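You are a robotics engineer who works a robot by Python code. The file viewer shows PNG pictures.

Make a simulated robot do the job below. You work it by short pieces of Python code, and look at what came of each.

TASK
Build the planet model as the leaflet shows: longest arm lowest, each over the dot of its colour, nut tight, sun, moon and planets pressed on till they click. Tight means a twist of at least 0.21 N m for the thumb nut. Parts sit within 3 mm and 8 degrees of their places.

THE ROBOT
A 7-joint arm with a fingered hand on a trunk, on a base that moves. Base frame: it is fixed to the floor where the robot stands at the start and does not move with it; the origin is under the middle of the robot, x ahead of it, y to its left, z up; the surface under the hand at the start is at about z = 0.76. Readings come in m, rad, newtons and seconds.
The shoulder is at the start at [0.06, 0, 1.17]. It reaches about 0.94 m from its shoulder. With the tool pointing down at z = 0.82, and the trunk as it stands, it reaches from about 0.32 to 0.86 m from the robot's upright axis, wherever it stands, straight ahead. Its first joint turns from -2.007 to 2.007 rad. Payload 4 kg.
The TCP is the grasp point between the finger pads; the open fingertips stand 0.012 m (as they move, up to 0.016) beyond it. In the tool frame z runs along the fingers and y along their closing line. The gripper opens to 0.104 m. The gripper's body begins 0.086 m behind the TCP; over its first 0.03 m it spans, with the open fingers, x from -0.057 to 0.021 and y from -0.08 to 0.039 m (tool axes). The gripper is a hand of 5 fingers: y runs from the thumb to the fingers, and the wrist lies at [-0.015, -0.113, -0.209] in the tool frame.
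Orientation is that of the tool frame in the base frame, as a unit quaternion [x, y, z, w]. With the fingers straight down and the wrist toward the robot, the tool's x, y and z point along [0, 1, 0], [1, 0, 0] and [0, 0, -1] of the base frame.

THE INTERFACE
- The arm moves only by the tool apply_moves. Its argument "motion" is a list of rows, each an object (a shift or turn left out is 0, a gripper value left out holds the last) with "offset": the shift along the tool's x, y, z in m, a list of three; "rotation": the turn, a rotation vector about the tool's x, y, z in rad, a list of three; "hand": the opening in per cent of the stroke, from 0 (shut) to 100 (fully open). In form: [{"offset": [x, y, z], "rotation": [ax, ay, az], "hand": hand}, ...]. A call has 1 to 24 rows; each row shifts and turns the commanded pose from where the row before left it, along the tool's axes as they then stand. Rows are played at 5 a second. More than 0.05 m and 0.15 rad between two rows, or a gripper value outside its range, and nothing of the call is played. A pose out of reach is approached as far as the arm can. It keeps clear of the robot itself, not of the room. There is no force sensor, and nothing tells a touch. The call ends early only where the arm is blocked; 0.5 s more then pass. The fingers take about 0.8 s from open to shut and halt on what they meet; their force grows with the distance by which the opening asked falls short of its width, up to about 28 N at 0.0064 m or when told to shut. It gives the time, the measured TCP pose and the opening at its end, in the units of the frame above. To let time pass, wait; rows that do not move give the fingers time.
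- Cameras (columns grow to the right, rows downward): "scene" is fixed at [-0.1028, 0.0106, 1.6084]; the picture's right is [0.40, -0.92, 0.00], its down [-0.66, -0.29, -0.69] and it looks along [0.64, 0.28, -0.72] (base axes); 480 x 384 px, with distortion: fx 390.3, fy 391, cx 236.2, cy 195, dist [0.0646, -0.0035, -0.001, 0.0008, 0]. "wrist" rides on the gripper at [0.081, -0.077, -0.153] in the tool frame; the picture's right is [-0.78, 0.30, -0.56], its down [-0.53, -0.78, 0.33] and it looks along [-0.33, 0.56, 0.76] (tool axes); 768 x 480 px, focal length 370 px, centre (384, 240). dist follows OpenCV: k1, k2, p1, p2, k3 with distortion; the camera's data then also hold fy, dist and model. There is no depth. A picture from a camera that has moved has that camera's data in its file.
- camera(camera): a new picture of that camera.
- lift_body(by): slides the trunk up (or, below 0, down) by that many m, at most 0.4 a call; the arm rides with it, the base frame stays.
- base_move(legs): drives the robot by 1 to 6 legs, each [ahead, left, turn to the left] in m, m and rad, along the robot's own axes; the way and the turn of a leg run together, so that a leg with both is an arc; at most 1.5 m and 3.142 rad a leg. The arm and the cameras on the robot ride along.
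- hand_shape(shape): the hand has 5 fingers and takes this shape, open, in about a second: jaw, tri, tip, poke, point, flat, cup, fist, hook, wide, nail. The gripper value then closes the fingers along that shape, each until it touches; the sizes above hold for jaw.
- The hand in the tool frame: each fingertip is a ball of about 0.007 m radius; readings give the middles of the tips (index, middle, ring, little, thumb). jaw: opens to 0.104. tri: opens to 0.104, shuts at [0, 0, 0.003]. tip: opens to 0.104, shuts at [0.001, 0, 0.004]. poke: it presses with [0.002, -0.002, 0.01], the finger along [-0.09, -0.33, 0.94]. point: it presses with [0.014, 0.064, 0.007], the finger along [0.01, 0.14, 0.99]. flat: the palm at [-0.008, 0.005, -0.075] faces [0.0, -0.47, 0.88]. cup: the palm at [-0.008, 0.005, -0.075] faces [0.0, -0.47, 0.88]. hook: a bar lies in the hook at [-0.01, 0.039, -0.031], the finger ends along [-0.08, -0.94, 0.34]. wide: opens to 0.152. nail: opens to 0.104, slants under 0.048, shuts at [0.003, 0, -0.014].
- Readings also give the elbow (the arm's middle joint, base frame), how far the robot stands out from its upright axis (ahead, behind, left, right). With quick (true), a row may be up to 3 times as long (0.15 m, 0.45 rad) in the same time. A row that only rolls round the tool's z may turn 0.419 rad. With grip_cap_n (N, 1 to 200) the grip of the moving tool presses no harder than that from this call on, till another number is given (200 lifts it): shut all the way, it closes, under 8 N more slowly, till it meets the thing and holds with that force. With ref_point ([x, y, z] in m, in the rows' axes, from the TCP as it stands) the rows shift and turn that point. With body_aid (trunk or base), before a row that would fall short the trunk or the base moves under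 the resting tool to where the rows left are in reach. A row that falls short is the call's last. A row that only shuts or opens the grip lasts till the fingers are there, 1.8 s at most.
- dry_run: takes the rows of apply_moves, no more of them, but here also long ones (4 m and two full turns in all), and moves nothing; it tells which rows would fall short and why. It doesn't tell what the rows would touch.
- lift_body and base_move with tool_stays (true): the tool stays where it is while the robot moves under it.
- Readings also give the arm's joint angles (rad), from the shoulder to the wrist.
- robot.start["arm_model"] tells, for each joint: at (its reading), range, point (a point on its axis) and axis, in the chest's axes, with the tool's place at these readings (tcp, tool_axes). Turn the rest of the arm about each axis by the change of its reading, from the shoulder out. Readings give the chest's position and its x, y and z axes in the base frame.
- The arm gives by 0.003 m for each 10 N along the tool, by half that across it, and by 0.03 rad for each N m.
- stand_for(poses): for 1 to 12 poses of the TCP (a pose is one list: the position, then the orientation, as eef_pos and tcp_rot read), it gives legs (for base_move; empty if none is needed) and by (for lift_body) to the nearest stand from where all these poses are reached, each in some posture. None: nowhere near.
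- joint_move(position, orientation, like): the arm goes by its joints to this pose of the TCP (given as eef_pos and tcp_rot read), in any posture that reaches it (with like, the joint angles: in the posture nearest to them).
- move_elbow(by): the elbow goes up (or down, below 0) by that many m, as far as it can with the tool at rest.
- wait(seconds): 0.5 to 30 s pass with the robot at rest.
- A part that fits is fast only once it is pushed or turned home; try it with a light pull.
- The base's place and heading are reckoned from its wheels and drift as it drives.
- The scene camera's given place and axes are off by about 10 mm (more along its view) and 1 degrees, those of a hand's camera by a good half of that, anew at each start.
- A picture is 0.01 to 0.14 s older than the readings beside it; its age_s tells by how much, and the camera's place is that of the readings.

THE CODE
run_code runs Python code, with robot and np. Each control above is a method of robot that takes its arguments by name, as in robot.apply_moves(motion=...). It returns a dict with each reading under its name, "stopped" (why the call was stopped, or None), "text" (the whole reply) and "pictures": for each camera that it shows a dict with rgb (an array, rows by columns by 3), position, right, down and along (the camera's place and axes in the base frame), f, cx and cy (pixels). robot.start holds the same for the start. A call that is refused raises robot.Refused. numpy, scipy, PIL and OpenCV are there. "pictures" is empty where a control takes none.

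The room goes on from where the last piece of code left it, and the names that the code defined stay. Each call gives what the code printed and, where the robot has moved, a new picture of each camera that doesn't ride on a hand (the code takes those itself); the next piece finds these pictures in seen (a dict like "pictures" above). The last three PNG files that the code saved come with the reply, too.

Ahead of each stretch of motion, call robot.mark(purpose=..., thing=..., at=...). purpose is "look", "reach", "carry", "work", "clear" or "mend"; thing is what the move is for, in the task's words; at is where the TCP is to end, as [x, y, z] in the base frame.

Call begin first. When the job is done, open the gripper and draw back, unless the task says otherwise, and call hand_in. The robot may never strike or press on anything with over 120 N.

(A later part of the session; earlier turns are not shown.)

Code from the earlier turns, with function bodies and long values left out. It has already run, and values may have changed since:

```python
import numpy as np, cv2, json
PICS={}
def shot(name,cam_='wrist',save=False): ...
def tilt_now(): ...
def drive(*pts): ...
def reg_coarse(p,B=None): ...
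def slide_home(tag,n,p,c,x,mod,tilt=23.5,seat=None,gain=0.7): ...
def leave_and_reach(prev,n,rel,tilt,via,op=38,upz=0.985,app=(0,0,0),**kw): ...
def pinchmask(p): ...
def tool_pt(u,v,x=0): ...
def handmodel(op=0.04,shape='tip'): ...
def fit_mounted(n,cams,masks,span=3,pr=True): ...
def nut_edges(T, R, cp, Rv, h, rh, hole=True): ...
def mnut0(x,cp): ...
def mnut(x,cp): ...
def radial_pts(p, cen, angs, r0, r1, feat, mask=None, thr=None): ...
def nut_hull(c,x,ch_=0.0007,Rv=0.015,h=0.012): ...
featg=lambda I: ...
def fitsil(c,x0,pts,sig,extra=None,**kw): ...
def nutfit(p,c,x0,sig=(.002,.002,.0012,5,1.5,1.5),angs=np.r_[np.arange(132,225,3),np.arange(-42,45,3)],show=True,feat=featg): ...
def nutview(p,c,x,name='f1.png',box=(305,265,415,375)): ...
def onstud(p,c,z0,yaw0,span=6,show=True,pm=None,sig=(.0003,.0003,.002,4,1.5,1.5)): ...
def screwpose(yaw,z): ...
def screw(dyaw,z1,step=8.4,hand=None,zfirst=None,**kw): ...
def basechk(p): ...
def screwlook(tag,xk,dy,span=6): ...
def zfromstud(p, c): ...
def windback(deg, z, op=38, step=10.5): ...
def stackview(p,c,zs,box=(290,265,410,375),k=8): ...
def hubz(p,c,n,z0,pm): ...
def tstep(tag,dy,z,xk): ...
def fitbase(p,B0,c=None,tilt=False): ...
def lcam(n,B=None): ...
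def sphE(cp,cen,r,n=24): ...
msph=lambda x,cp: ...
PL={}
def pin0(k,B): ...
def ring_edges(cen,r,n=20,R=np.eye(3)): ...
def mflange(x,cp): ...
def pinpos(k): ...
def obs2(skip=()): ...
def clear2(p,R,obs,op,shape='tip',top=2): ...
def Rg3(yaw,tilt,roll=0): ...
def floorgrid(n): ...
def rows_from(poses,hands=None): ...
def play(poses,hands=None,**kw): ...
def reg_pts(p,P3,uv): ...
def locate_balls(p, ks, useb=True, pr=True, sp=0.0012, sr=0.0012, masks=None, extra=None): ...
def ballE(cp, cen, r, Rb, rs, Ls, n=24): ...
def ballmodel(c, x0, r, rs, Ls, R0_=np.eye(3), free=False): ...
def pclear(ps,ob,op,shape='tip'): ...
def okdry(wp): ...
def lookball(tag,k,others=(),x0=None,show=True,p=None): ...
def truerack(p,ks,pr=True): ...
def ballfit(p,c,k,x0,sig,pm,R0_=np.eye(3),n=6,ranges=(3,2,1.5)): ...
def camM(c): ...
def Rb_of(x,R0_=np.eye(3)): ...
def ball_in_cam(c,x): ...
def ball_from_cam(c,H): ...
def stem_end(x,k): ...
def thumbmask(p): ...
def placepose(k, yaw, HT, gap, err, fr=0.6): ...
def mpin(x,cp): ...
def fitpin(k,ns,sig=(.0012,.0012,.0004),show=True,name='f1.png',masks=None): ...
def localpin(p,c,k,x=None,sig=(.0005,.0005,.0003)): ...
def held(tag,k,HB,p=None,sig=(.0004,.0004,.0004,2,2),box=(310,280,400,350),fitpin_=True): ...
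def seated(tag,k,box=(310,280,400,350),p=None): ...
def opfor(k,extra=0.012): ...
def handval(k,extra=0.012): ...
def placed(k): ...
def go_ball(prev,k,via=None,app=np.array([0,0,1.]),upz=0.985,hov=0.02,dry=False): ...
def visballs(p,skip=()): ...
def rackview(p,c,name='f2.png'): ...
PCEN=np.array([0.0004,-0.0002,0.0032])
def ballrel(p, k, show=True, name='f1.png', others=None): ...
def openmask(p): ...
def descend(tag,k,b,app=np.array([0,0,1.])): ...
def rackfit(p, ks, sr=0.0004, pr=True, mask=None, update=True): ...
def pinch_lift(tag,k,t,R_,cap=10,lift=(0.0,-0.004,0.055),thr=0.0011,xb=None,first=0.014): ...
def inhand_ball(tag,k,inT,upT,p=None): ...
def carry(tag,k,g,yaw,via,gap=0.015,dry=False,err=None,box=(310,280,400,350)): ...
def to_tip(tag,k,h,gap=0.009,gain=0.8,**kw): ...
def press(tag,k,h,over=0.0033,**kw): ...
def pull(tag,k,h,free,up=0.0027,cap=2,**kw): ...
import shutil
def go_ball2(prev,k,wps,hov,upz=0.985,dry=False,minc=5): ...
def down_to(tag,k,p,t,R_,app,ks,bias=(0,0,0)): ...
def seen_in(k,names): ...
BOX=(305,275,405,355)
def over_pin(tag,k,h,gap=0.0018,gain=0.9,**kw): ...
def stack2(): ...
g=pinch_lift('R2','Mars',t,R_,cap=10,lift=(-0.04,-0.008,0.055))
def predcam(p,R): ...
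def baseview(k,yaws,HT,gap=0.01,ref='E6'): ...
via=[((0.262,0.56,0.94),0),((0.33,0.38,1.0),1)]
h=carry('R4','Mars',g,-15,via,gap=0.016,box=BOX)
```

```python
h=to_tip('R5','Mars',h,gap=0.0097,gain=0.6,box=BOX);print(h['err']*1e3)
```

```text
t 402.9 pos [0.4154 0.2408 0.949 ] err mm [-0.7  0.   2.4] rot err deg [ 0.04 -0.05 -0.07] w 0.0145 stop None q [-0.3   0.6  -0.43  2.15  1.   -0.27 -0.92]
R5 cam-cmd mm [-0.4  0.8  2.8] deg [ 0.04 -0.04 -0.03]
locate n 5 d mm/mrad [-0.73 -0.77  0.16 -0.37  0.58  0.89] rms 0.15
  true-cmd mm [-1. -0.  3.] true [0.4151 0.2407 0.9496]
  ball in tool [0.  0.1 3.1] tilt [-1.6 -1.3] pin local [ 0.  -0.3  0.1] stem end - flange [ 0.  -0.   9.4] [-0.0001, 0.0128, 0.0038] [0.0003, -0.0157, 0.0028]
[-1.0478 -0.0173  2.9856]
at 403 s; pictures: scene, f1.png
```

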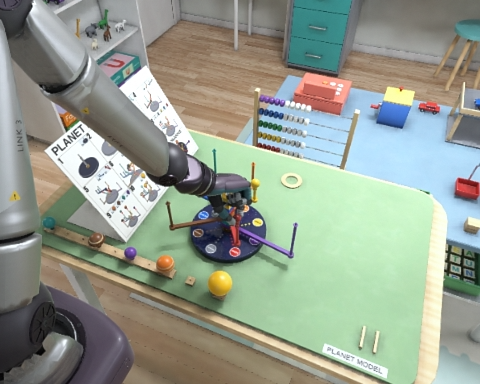

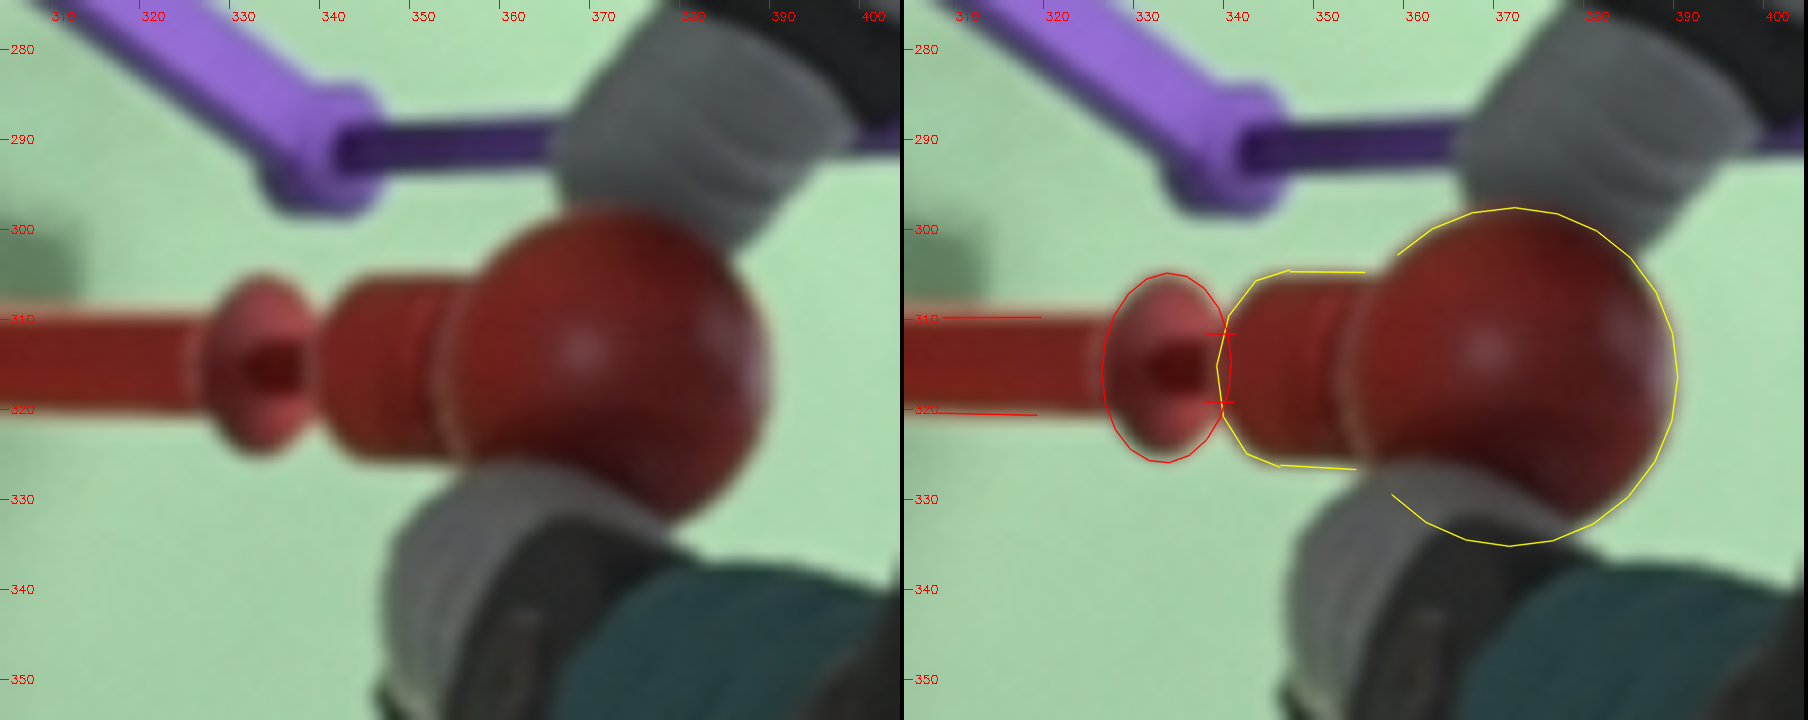

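```python
h=over_pin('R6','Mars',h,gain=0.7,box=BOX);print(h['err']*1e3)
```

```text
t 404.0 pos [0.4163 0.2398 0.9416] err mm [ 0.2 -1.   2.7] rot err deg [ 0.04 -0.05 -0.07] w 0.0145 stop None q [-0.27  0.62 -0.39  2.15  0.96 -0.3  -0.88]
R6 cam-cmd mm [-0.1 -1.4  2.3] deg [-0.04 -0.01 -0.09]
locate n 5 d mm/mrad [-0.35  1.33  0.2   0.29  0.43  1.08] rms 0.18
  true-cmd mm [-0.4 -0.   2.4] true [0.4158 0.2407 0.9413]
  ball in tool [0.  0.1 3.1] tilt [-1.4 -0.9] pin local [ 0.  0. -0.] stem end - flange [ 0.5 -0.3  1.2] [-0.0001, 0.0128, 0.0038] [0.0003, -0.0157, 0.0028]
[-0.3594 -0.0294  2.3905]
at 404 s; pictures: scene, f1.png
```

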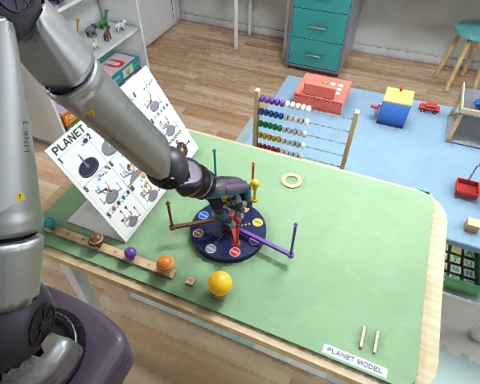

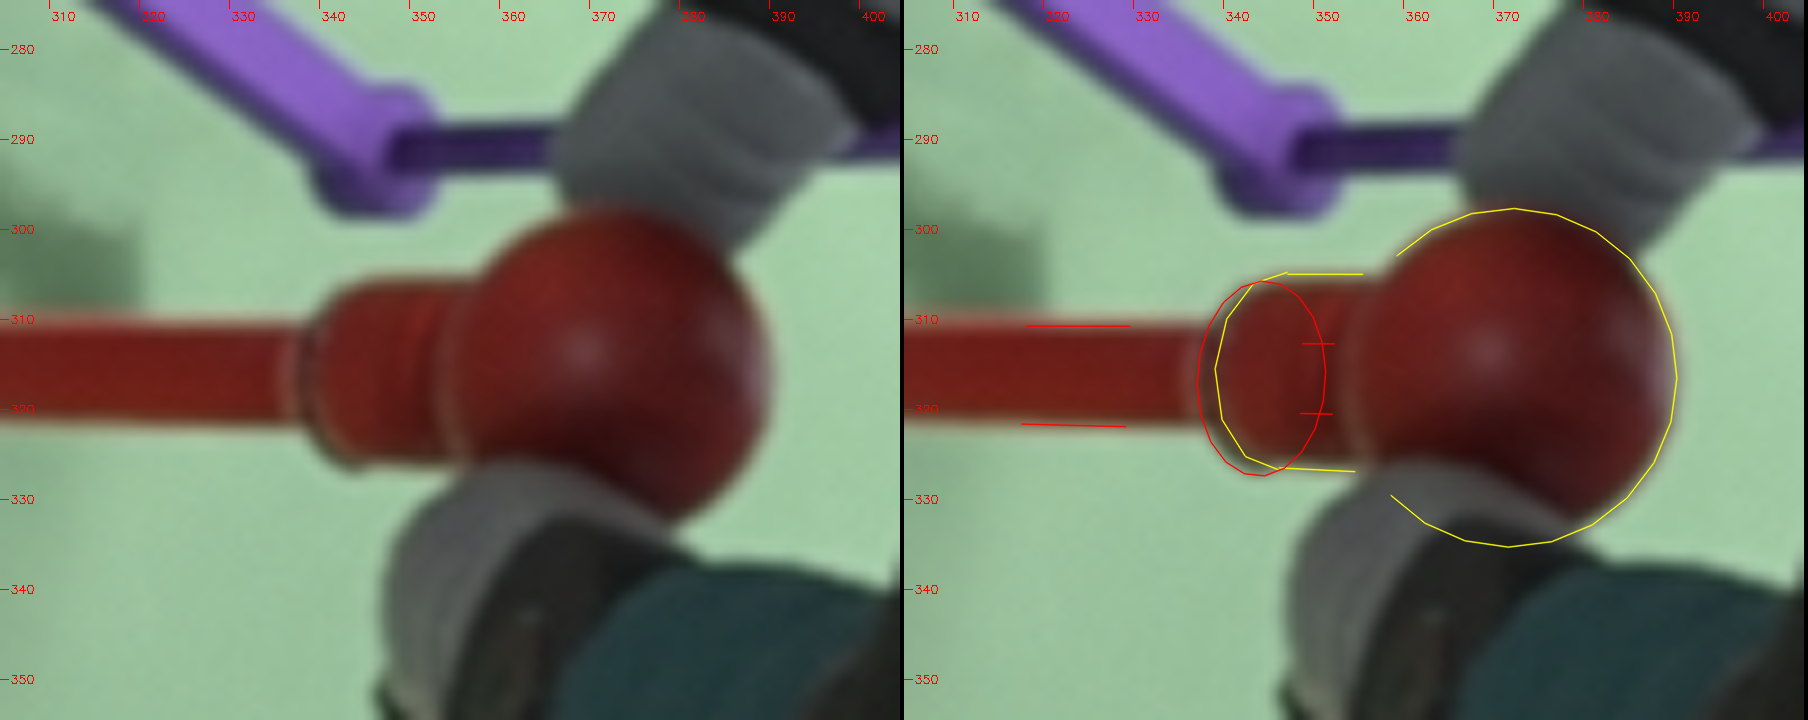

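```python
h=press('R7','Mars',h,over=0.0036,box=BOX);shutil.copy('f1.png','f2.png');print(h['err']*1e3)
```

```text
t 404.9 pos [0.4151 0.2399 0.9389] err mm [-0.8 -1.   4.8] rot err deg [-0.05 -0.12 -0.06] w 0.0146 stop None q [-0.26  0.63 -0.38  2.15  0.95 -0.31 -0.87]
R7 cam-cmd mm [-0.7  0.3  3.9] deg [ 0.04 -0.03  0.04]
locate n 5 d mm/mrad [ 0.69 -0.9   0.58 -0.26 -0.01 -0.13] rms 0.17
  true-cmd mm [-0.1 -0.6  4.5] true [0.4159 0.2402 0.9386]
  ball in tool [-0.9  0.2  2.6] tilt [-1.5 -0.6] pin local [0.1 0.  0. ] stem end - flange [ 0.4 -1.5 -0.7] [-0.0001, 0.0128, 0.0038] [0.0003, -0.0157, 0.0028]
[-0.0782 -0.6485  4.4739]
at 405 s; pictures: scene, f1.png, f2.png
```

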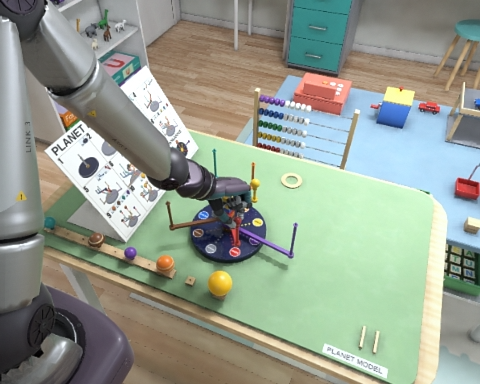

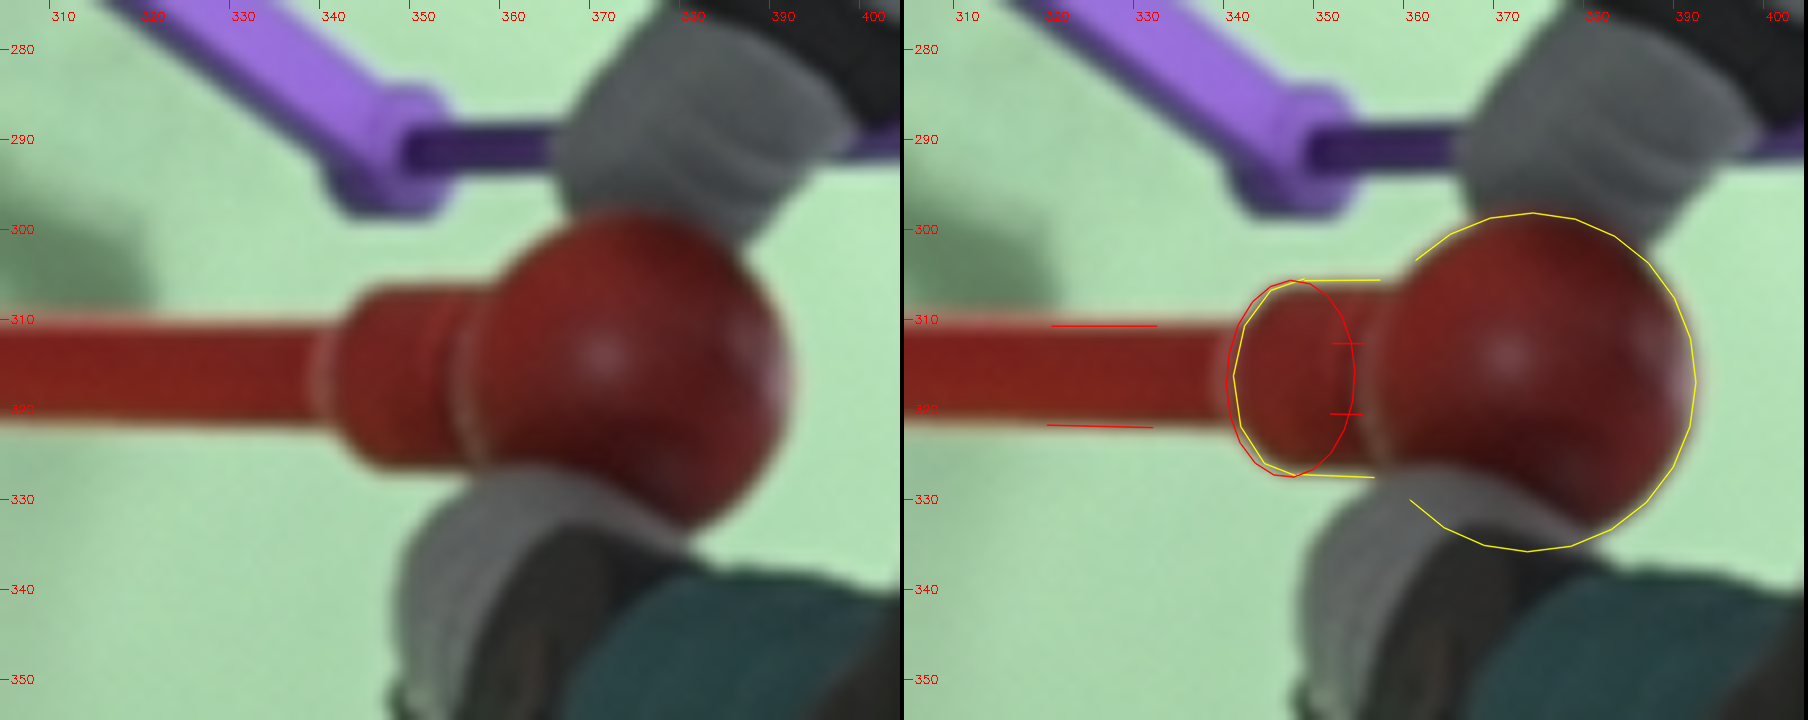

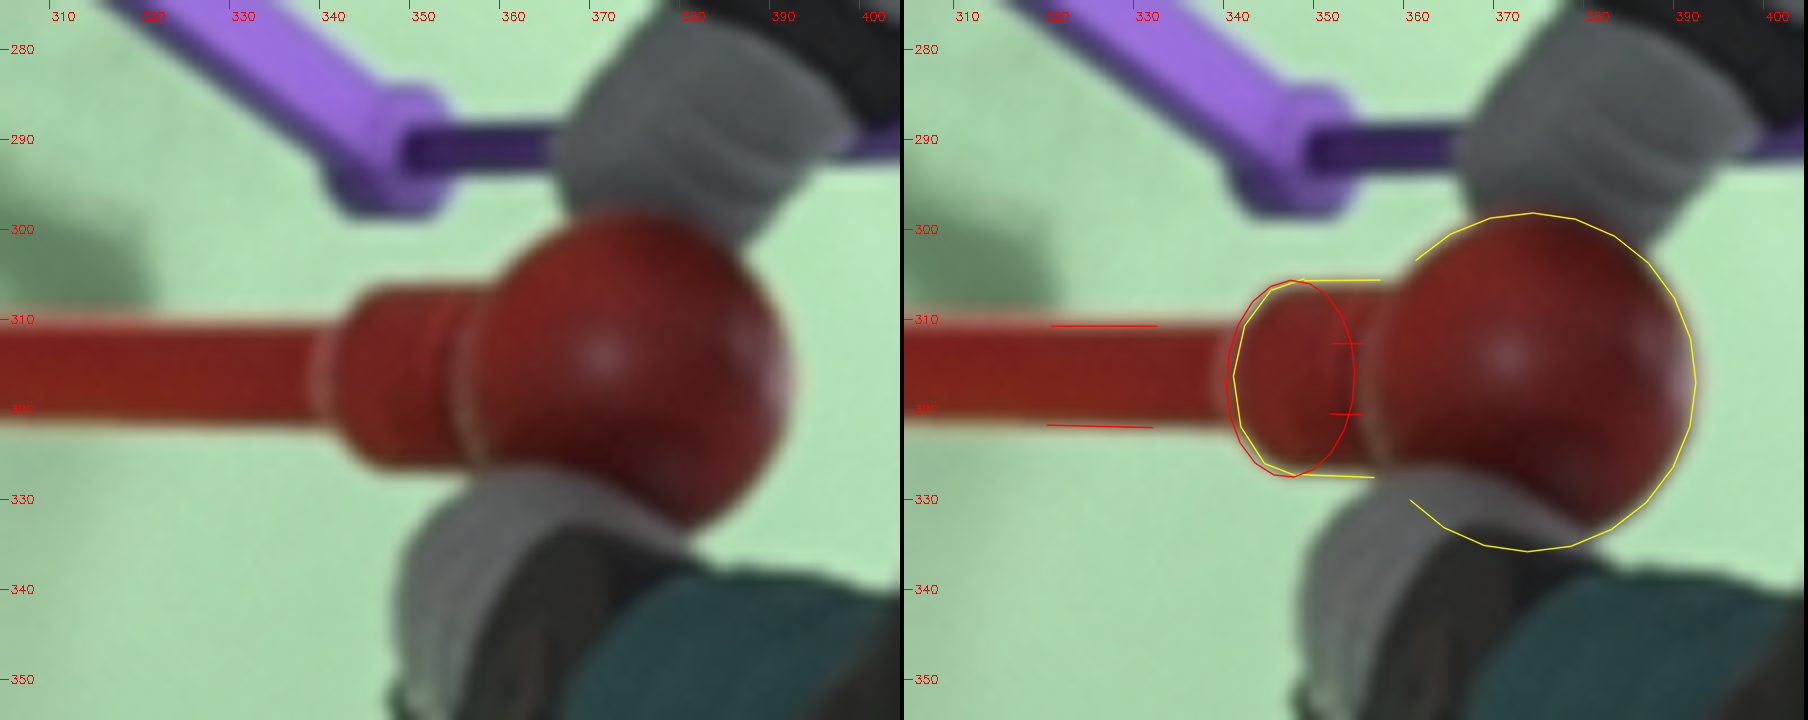

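```python
xs=pull('R8','Mars',h,0.0024,up=0.004,box=BOX);stack2()
```

```text
t 406.1 pos [0.416  0.2398 0.94  ] err mm [ 0.1 -1.1 -0.2] rot err deg [ 0.04 -0.05 -0.07] w 0.0151 stop None q [-0.27  0.62 -0.39  2.15  0.96 -0.3  -0.87]
R8 cam-cmd mm [-1.  -1.2  0.3] deg [ 0.06  0.01 -0.11]
locate n 5 d mm/mrad [ 0.19  0.84  0.42 -0.1   0.39  2.07] rms 0.16
  true-cmd mm [-0.6 -0.3  0.7] true [0.4154 0.2406 0.9409]
  gap mm 0.2 ball in tool [0.2 0.2 3.7] [-0.0006, 0.0159, 0.0033] [0.0012, -0.0165, 0.0032]
at 406 s; pictures: scene, f1.png
```

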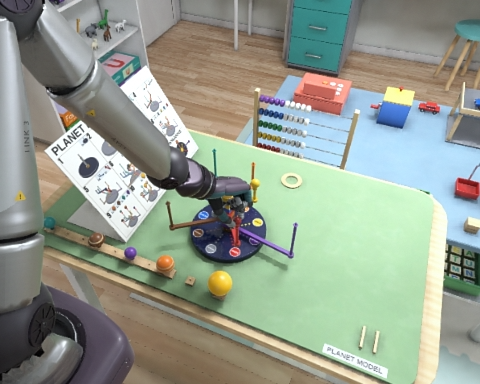

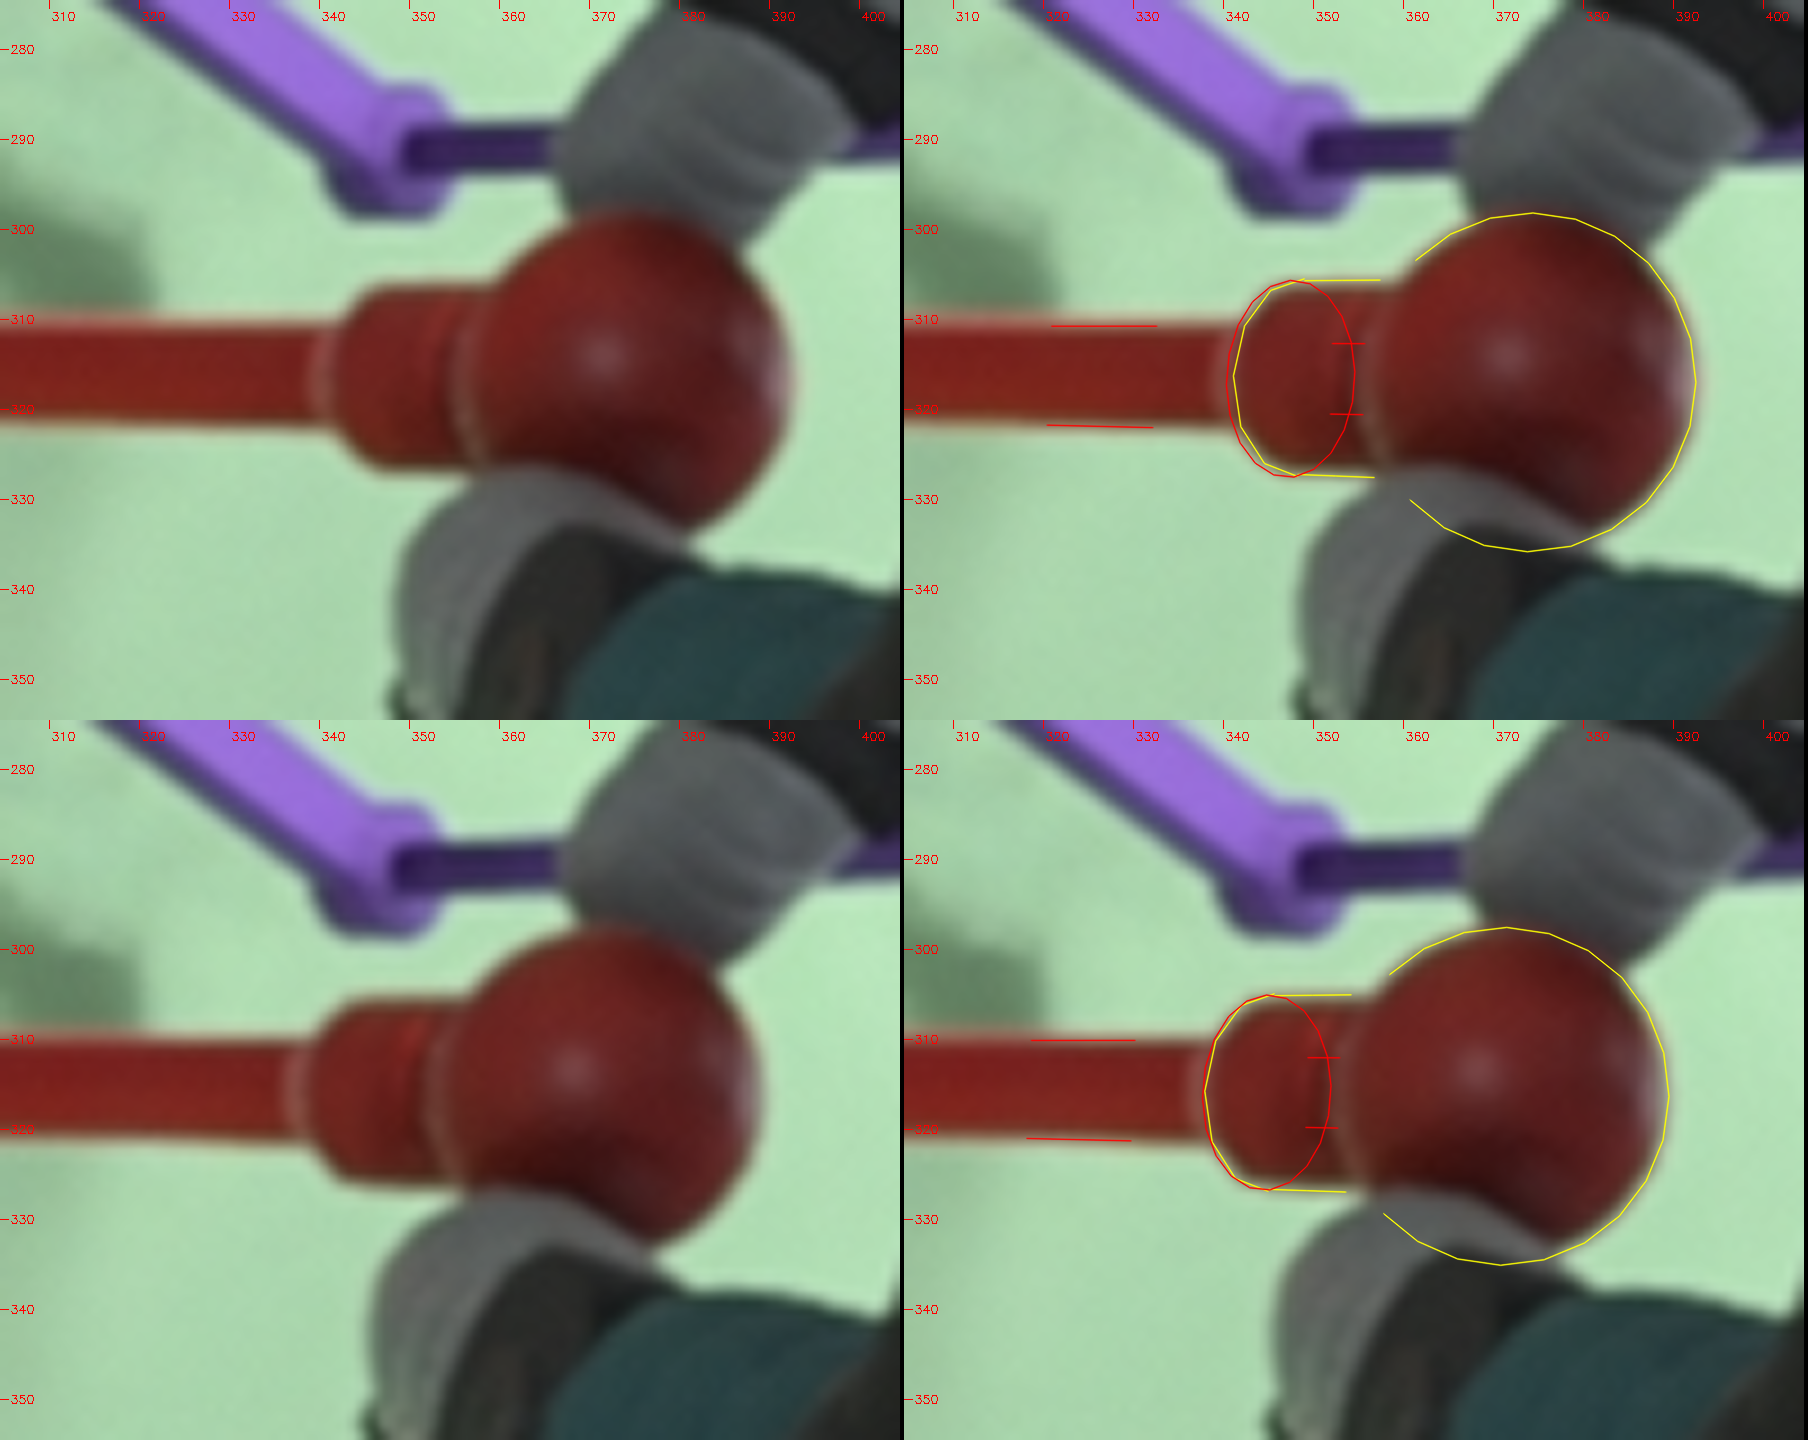

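```python
print(PCEN,PL['Jupiter'])
for k in ['Jupiter','sun']:
    H=handmodel(opfor(k),'tip');print(k,{n:round(float((np.linalg.norm(P_[:,:3]-PCEN,axis=1)-P_[:,3]-PL[k][3]).min())*1e3,1) for n,P_ in H.items()})
go_ball2('Mars','Jupiter',[(0.345,0.33,0.955),(0.0,-0.01,0.085)],(0,0,0.045),upz=0.975,dry=True)
```

```text
[ 0.0004 -0.0002  0.0032] [0.3227 0.388  0.808  0.022 ]
Jupiter {'body': 59.3, 'index': 7.2, 'thumb': 5.3, 'curl': 6.3, 'wrist': 62.2, 'cam': 154.5}
sun {'body': 53.4, 'index': 7.2, 'thumb': 5.3, 'curl': 0.4, 'wrist': 56.2, 'cam': 148.5}
7 [(26, 'index', 'Mars_on', 0), (27, 'thumb', 'Jupiter', 5), (36, 'index', 'Saturn_rod', 4)] ([(166, 'Saturn_rod', 7), (172, 'Neptune', 7)], 'joint margin', np.float64(0.22), array([-0.42,  1.02, -0.03,  2.3 ,  0.68, -0.83, -0.35])) down [[(35, 'index', 'Saturn_rod')], [(35, 'index', 'Saturn_rod')], [(29, 'thumb', 'table')]] lift [(38, 'index', 'Saturn_rod')]
at 406 s; pictures: scene
```

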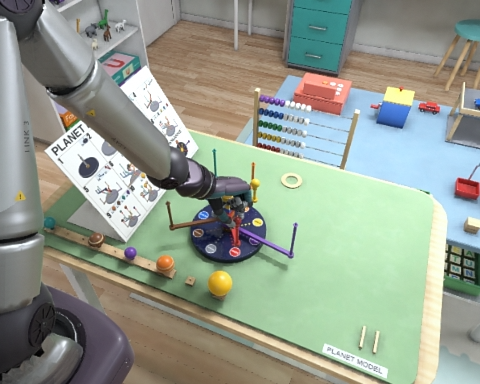

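```python
go_ball2('Mars','Jupiter',[(0.345,0.33,0.955),(0.0,-0.01,0.085)],(0,0,0.045),upz=0.975)
P=shot('U0');ks=visballs(P);print(ks);c,t,R_=rackfit(P,ks,sr=0.0002,update=False);rackview(P,c);print((R_.T@(PL['Jupiter'][:3]-t)*1e3).round(1))
```

```text
7 [(26, 'index', 'Mars_on', 0), (27, 'thumb', 'Jupiter', 5), (36, 'index', 'Saturn_rod', 4)] ([(166, 'Saturn_rod', 7), (172, 'Neptune', 7)], 'joint margin', np.float64(0.22), array([-0.42,  1.02, -0.03,  2.3 ,  0.68, -0.83, -0.35])) down [[(35, 'index', 'Saturn_rod')], [(35, 'index', 'Saturn_rod')], [(29, 'thumb', 'table')]] lift [(38, 'index', 'Saturn_rod')]
t 407.6 pos [0.4151 0.2399 0.9415] err mm [-0.8 -1.   1.3] rot err deg [ 0.04 -0.05 -0.07] w 0.0278 stop None q [-0.27  0.62 -0.4   2.15  0.97 -0.3  -0.88]
t 409.5 pos [0.321  0.3882 0.8566] err mm [-2.4 -0.2  2.6] rot err deg [ 0.05 -0.23 -0.05] w 0.0518 stop None q [-0.4   0.83 -0.02  2.39  0.74 -0.77 -0.45]
U0 cam-cmd mm [-1.7 -0.1  3.1] deg [-0.11 -0.05 -0.03]
['Neptune', 'Jupiter']
rackfit d [-1.   0.5 -0.2 -0.5  0.2  3.3] radii {'Neptune': np.float64(14.7), 'Jupiter': np.float64(21.86)} true-cmd [-2.3  0.5  2.9]
[15.9  1.6 46.2]
at 410 s; pictures: scene, f2.png
```

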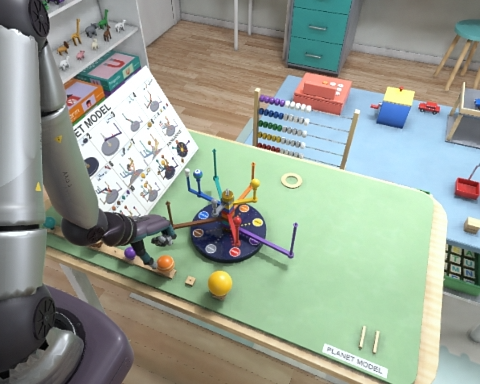

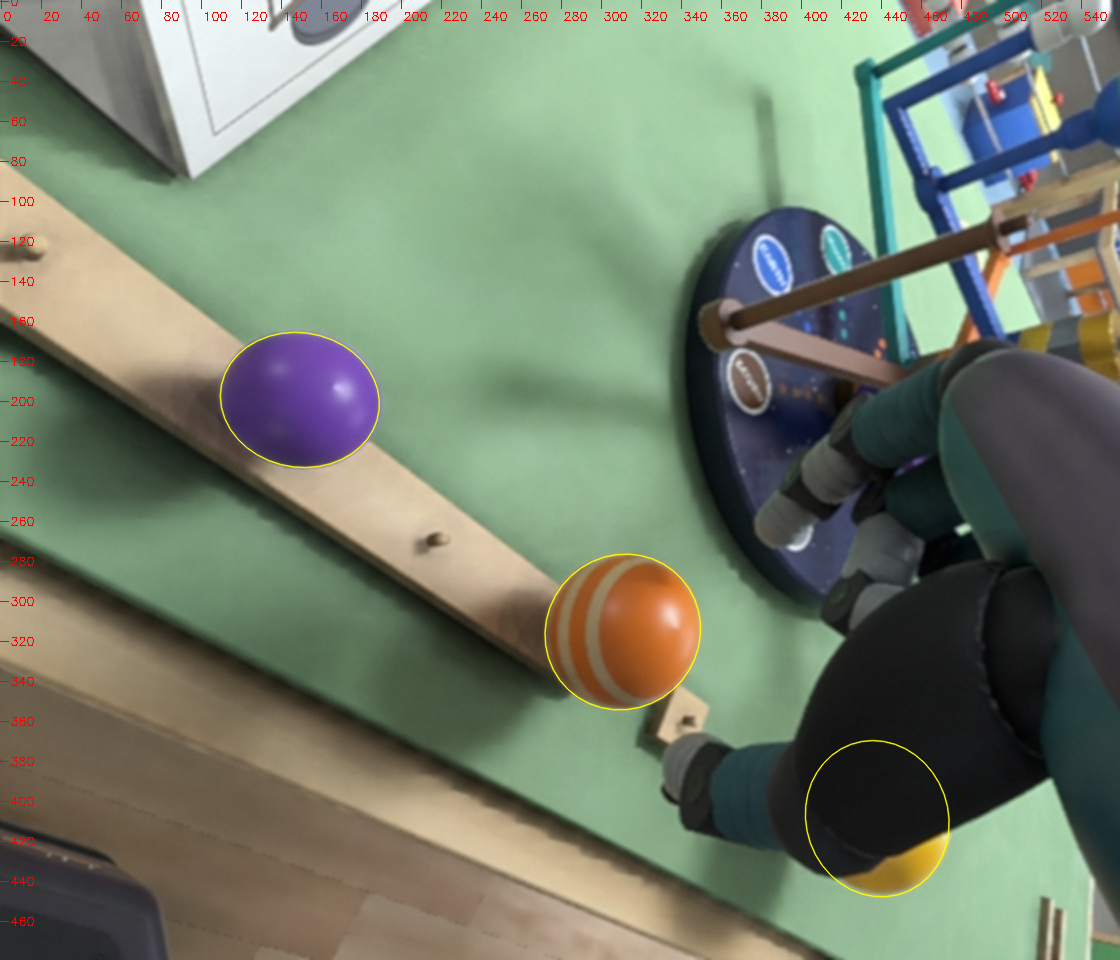

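```python
P2,c,t,R_=down_to('U1','Jupiter',P,t,R_,(0,0,1),ks,bias=(0.0009,0,0))
```

```text
t 410.8 pos [0.3255 0.3888 0.8105] err mm [1.2 0.6 2.3] rot err deg [ 0.05 -0.23 -0.05] w 0.0518 stop None q [-0.38  1.01 -0.    2.31  0.68 -0.85 -0.37]
U1 cam-cmd mm [ 0.2 -1.4  2.4] deg [-0.01  0.16 -0.14]
rackfit d [-1.4  1.6 -0.  -0.9  0.2  3.4] radii {'Neptune': np.float64(14.72), 'Jupiter': np.float64(21.77)} true-cmd [-0.8  0.3  2.5]
ball in tool [ 0.4 -0.7  2.7]
at 411 s; pictures: scene, f2.png
```

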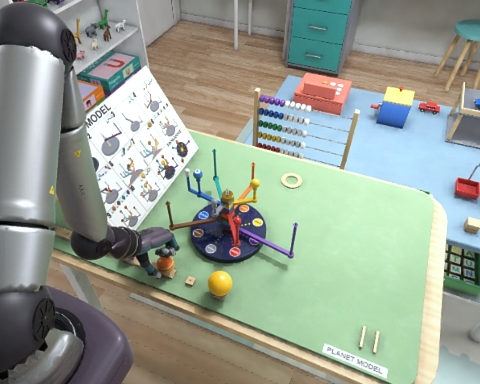

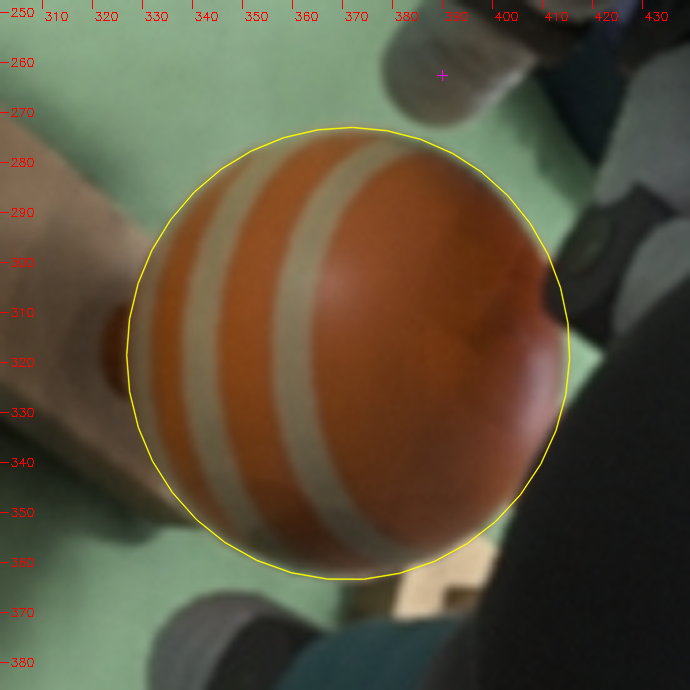

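```python
g=pinch_lift('U2','Jupiter',t,R_,cap=11,lift=(0.0,-0.004,0.06))
```

```text
left to go (tool) [-0.  -0.5 -0.5]
t 412.3 pos [0.3255 0.3889 0.8104] err mm [1.2 0.7 2.2] rot err deg [ 0.05 -0.23 -0.05] w 0.0385 stop None q [-0.38  1.01 -0.    2.31  0.68 -0.85 -0.37]
[0.0011, 0.026, 0.0046] [0.0, -0.0268, 0.0025]
t 413.8 pos [0.3244 0.3817 0.87  ] err mm [ 0.1 -2.5  1.8] rot err deg [ 0.05 -0.23 -0.05] w 0.0381 stop None q [-0.4   0.77 -0.04  2.4   0.74 -0.73 -0.48]
U2 cam-cmd mm [ 0.6 -1.2  3. ] deg [-0.05 -0.01  0.06]
scores [42, 42, 42, 41, 41]
fit [ 0.3254  0.3827  0.8687 -0.4493  1.3269] sd [0.0001 0.0002 0.0002 0.4269 0.4641] med 0.17 52
in tool [ 0.4 -0.7  2.7] -> [0.6 0.5 2.4] tilt [-0.4  1.3] [0.0011, 0.026, 0.0046] [0.0, -0.0268, 0.0025]
at 414 s; pictures: scene, f1.png
```

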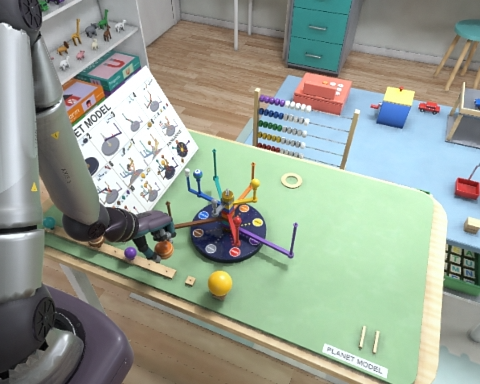

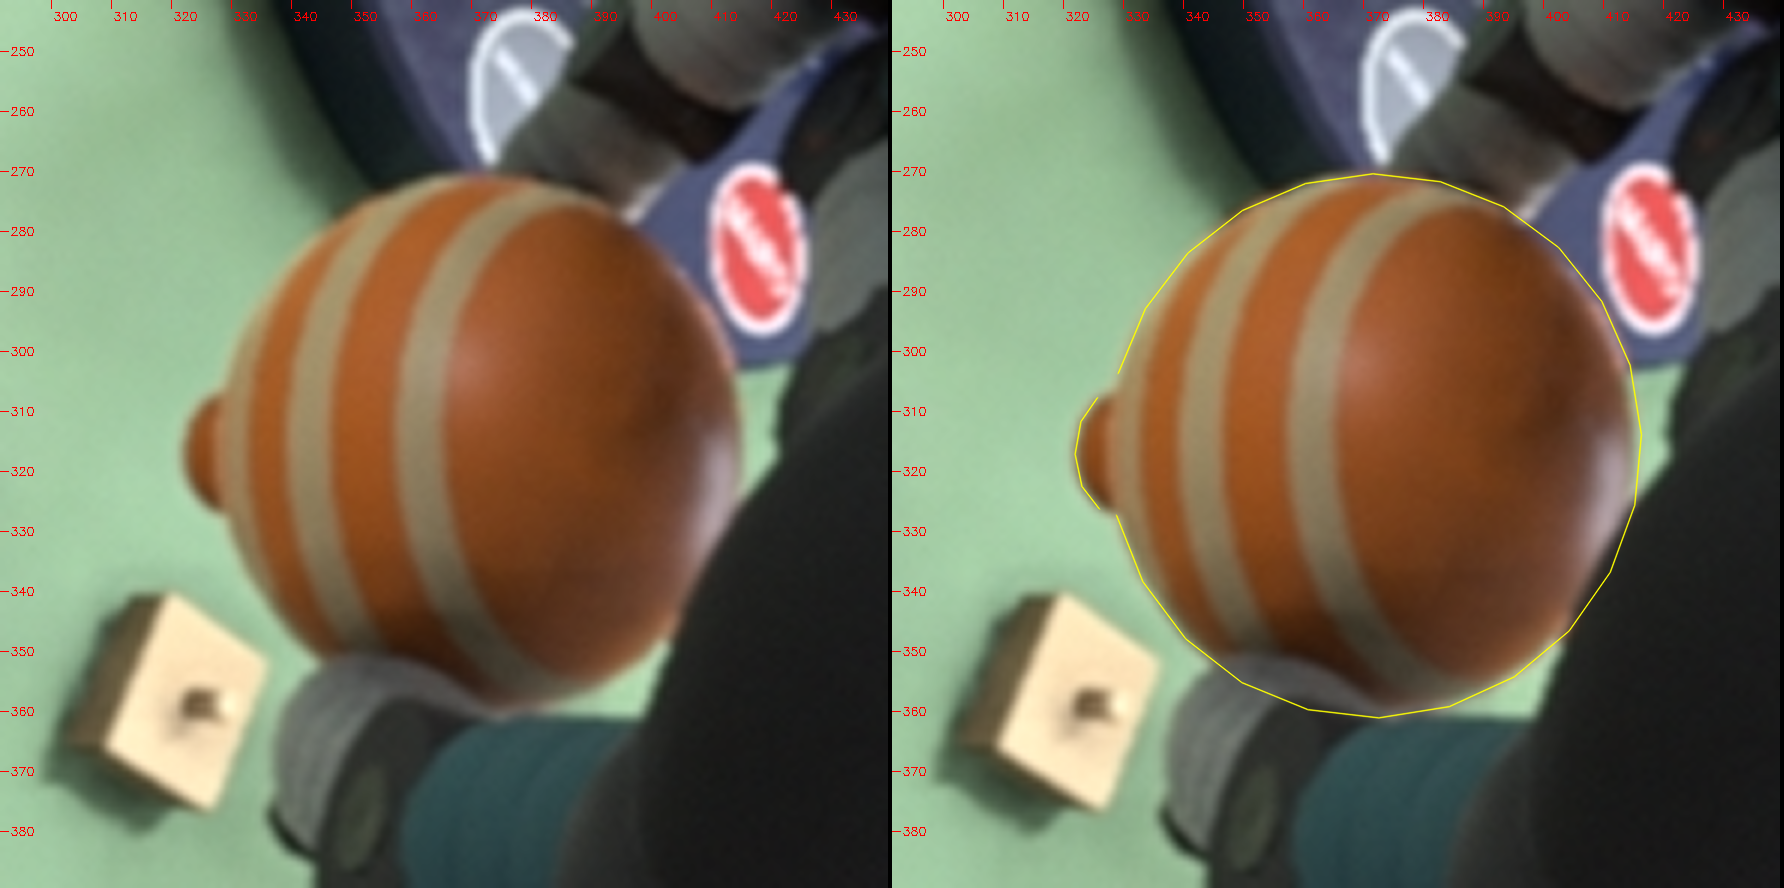

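```python
baseview('Jupiter',[-70,-55,-40,-25,-10,10],g['HT'])
BIG=(290,262,424,372)
via=[((0.335,0.36,0.99),0),((0.47,0.32,1.03),1)]
for yaw in (-25,-40,-55): carry('U4','Jupiter',g,yaw,via,gap=0.016,box=BIG,dry=True)
```

```text
-70 vis 14 /24 centre [275. 443.] [(71, 'curl', 'Venus_on'), (74, 'thumb', 'Uranus_rod')]
-55 vis 12 /24 centre [242. 472.] [(69, 'curl', 'Venus_on'), (72, 'thumb', 'Venus_on')]
-40 vis 11 /24 centre [201. 495.] [(62, 'thumb', 'Venus_on'), (69, 'curl', 'Venus_on')]
-25 vis 10 /24 centre [152. 508.] [(53, 'thumb', 'Venus_on'), (63, 'thumb', 'Venus_rod')]
-10 vis 9 /24 centre [ 97. 506.] [(45, 'thumb', 'Venus_on'), (55, 'thumb', 'Venus_rod')]
10 vis 8 /24 centre [ 27. 475.] [(38, 'thumb', 'Venus_on'), (49, 'thumb', 'Venus_rod')]
12 [(38, 'index', 'Saturn_rod', 0), (51, 'index', 'Saturn_rod', 1), (56, 'thumb', 'Venus_on', 12)] ([(162, 'Earth_on', 11), (174, 'moon_on', 11)], 'joint margin', np.float64(0.24), array([-0.01,  0.92,  0.06,  1.32,  2.07, -0.69, -2.  ])) ball (46, 'Mercury_on', 5) open at pin [(53, 'thumb', 'Venus_on'), (63, 'thumb', 'Venus_rod')]
13 [(38, 'index', 'Saturn_rod', 0), (52, 'index', 'Saturn_rod', 1), (62, 'index', 'Mercury_on', 5)] ([(168, 'Earth_on', 12), (168, 'Earth_on', 12)], 'joint margin', np.float64(0.24), array([-0.05,  0.99,  0.05,  1.17,  2.18, -0.91, -1.9 ])) ball (47, 'Mercury_on', 6) open at pin [(62, 'thumb', 'Venus_on'), (69, 'curl', 'Venus_on')]
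15 [(38, 'index', 'Saturn_rod', 0), (51, 'index', 'Saturn_rod', 1), (59, 'index', 'Venus_on', 11)] ([(179, 'Earth_on', 14), (185, 'moon_on', 14)], 'joint margin', np.float64(0.24), array([-0.07,  1.08,  0.02,  0.99,  2.3 , -1.14, -1.82])) ball (48, 'Mercury_on', 7) open at pin [(69, 'curl', 'Venus_on'), (72, 'thumb', 'Venus_on')]
at 414 s; pictures: scene
```

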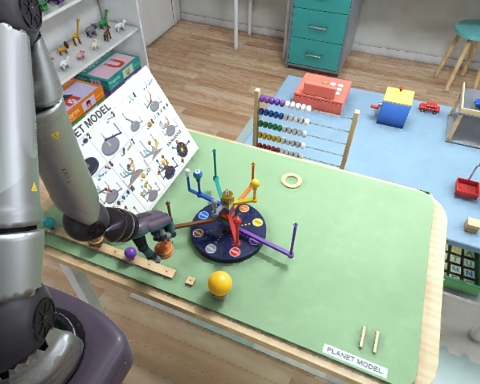

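```python
h=carry('U4','Jupiter',g,-25,via,gap=0.018,box=BIG);print(h['err']*1e3)
```

```text
12 [(38, 'index', 'Saturn_rod', 0), (51, 'index', 'Saturn_rod', 1), (56, 'thumb', 'Venus_on', 12)] ([(164, 'Earth_on', 11), (176, 'moon_on', 11)], 'joint margin', np.float64(0.24), array([-0.01,  0.92,  0.06,  1.32,  2.07, -0.69, -2.01])) ball (46, 'Mercury_on', 5) open at pin [(53, 'thumb', 'Venus_on'), (63, 'thumb', 'Venus_rod')]
t 416.7 pos [0.6244 0.2816 0.9687] err mm [-0.2  0.9  0.8] rot err deg [ 0.13 -0.18 -0.05] w 0.0377 stop None q [-0.13  0.91 -0.14  1.34  2.27 -0.6  -2.09]
U4 cam-cmd mm [-1.   0.8  0.3] deg [0.33 0.05 0.01]
locate n 7 d mm/mrad [ 0.24 -0.05  1.17 -0.43 -0.04  0.48] rms 0.07
  true-cmd mm [-0.7  0.7  1.5] true [0.6238 0.2815 0.9695]
  ball in tool [0.2 0.5 2.6] tilt [0.1 0.2] pin local [ 0.1  0.1 -0. ] stem end - flange [-0.4  0.1 17.3] [0.0011, 0.026, 0.0046] [0.0, -0.0268, 0.0025]
[-0.7306  0.7349  1.5164]
at 417 s; pictures: scene, f1.png
```

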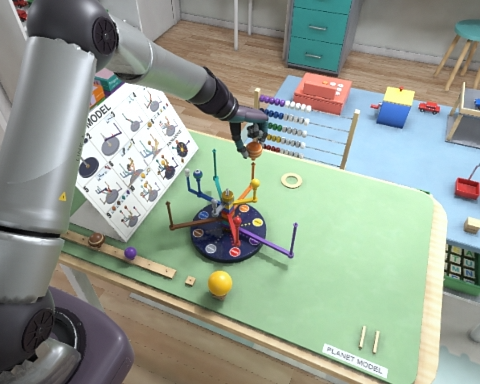

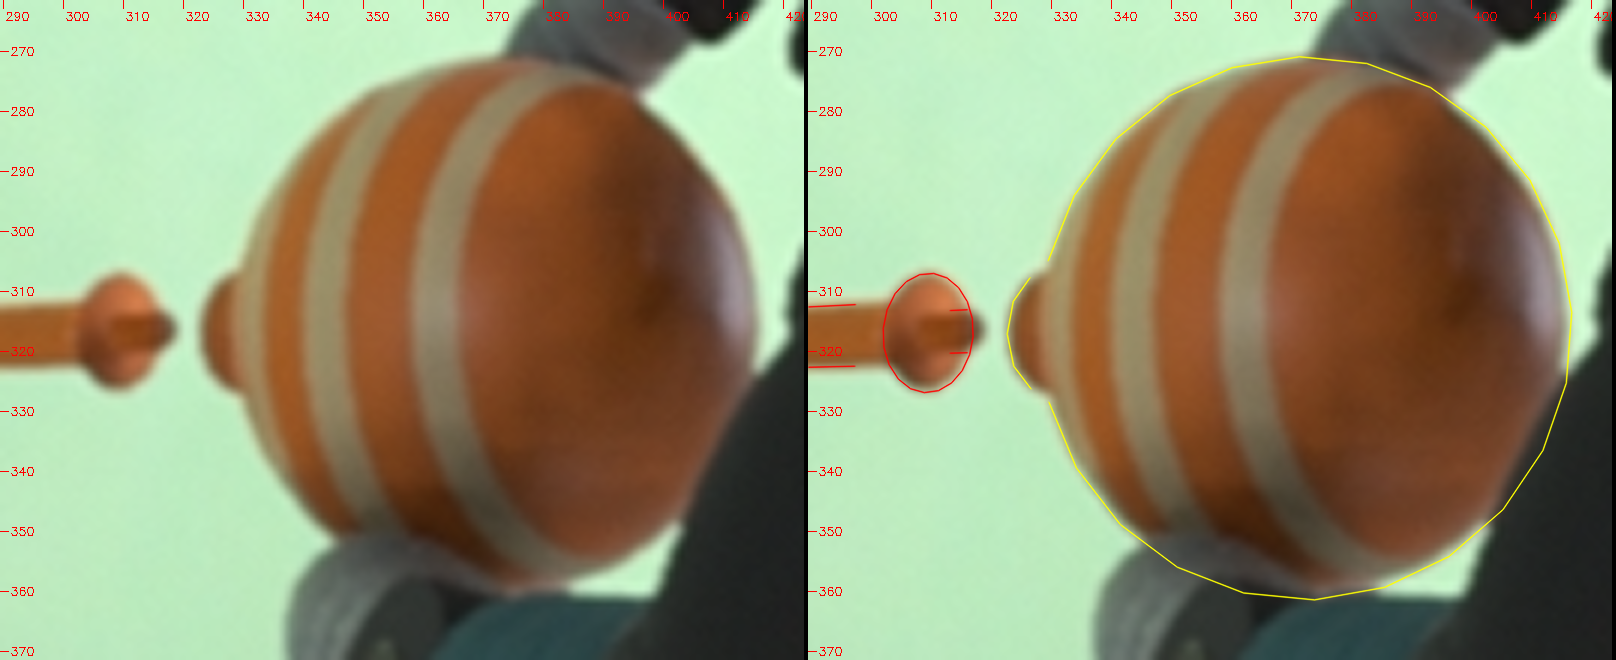

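```python
h=to_tip('U5','Jupiter',h,gap=0.0095,gain=0.6,box=BIG);print(h['err']*1e3)
```

```text
t 417.6 pos [0.6241 0.2808 0.9609] err mm [-0.7  0.1  0.7] rot err deg [ 0.3  -0.23 -0.12] w 0.0377 stop None q [-0.13  0.92 -0.14  1.34  2.26 -0.59 -2.07]
U5 cam-cmd mm [-0.6  0.2  1.3] deg [ 0.31 -0.06  0.03]
locate n 7 d mm/mrad [-0.24 -0.03  0.8  -0.31  0.16  0.4 ] rms 0.09
  true-cmd mm [-0.8  0.2  2.1] true [0.624  0.2809 0.9622]
  ball in tool [0.1 0.6 2.8] tilt [-0.   0.1] pin local [ 0.2  0.  -0. ] stem end - flange [-0.1 -0.8  9.9] [0.0011, 0.026, 0.0046] [0.0, -0.0268, 0.0025]
[-0.7603  0.1506  2.0931]
at 418 s; pictures: scene, f1.png
```

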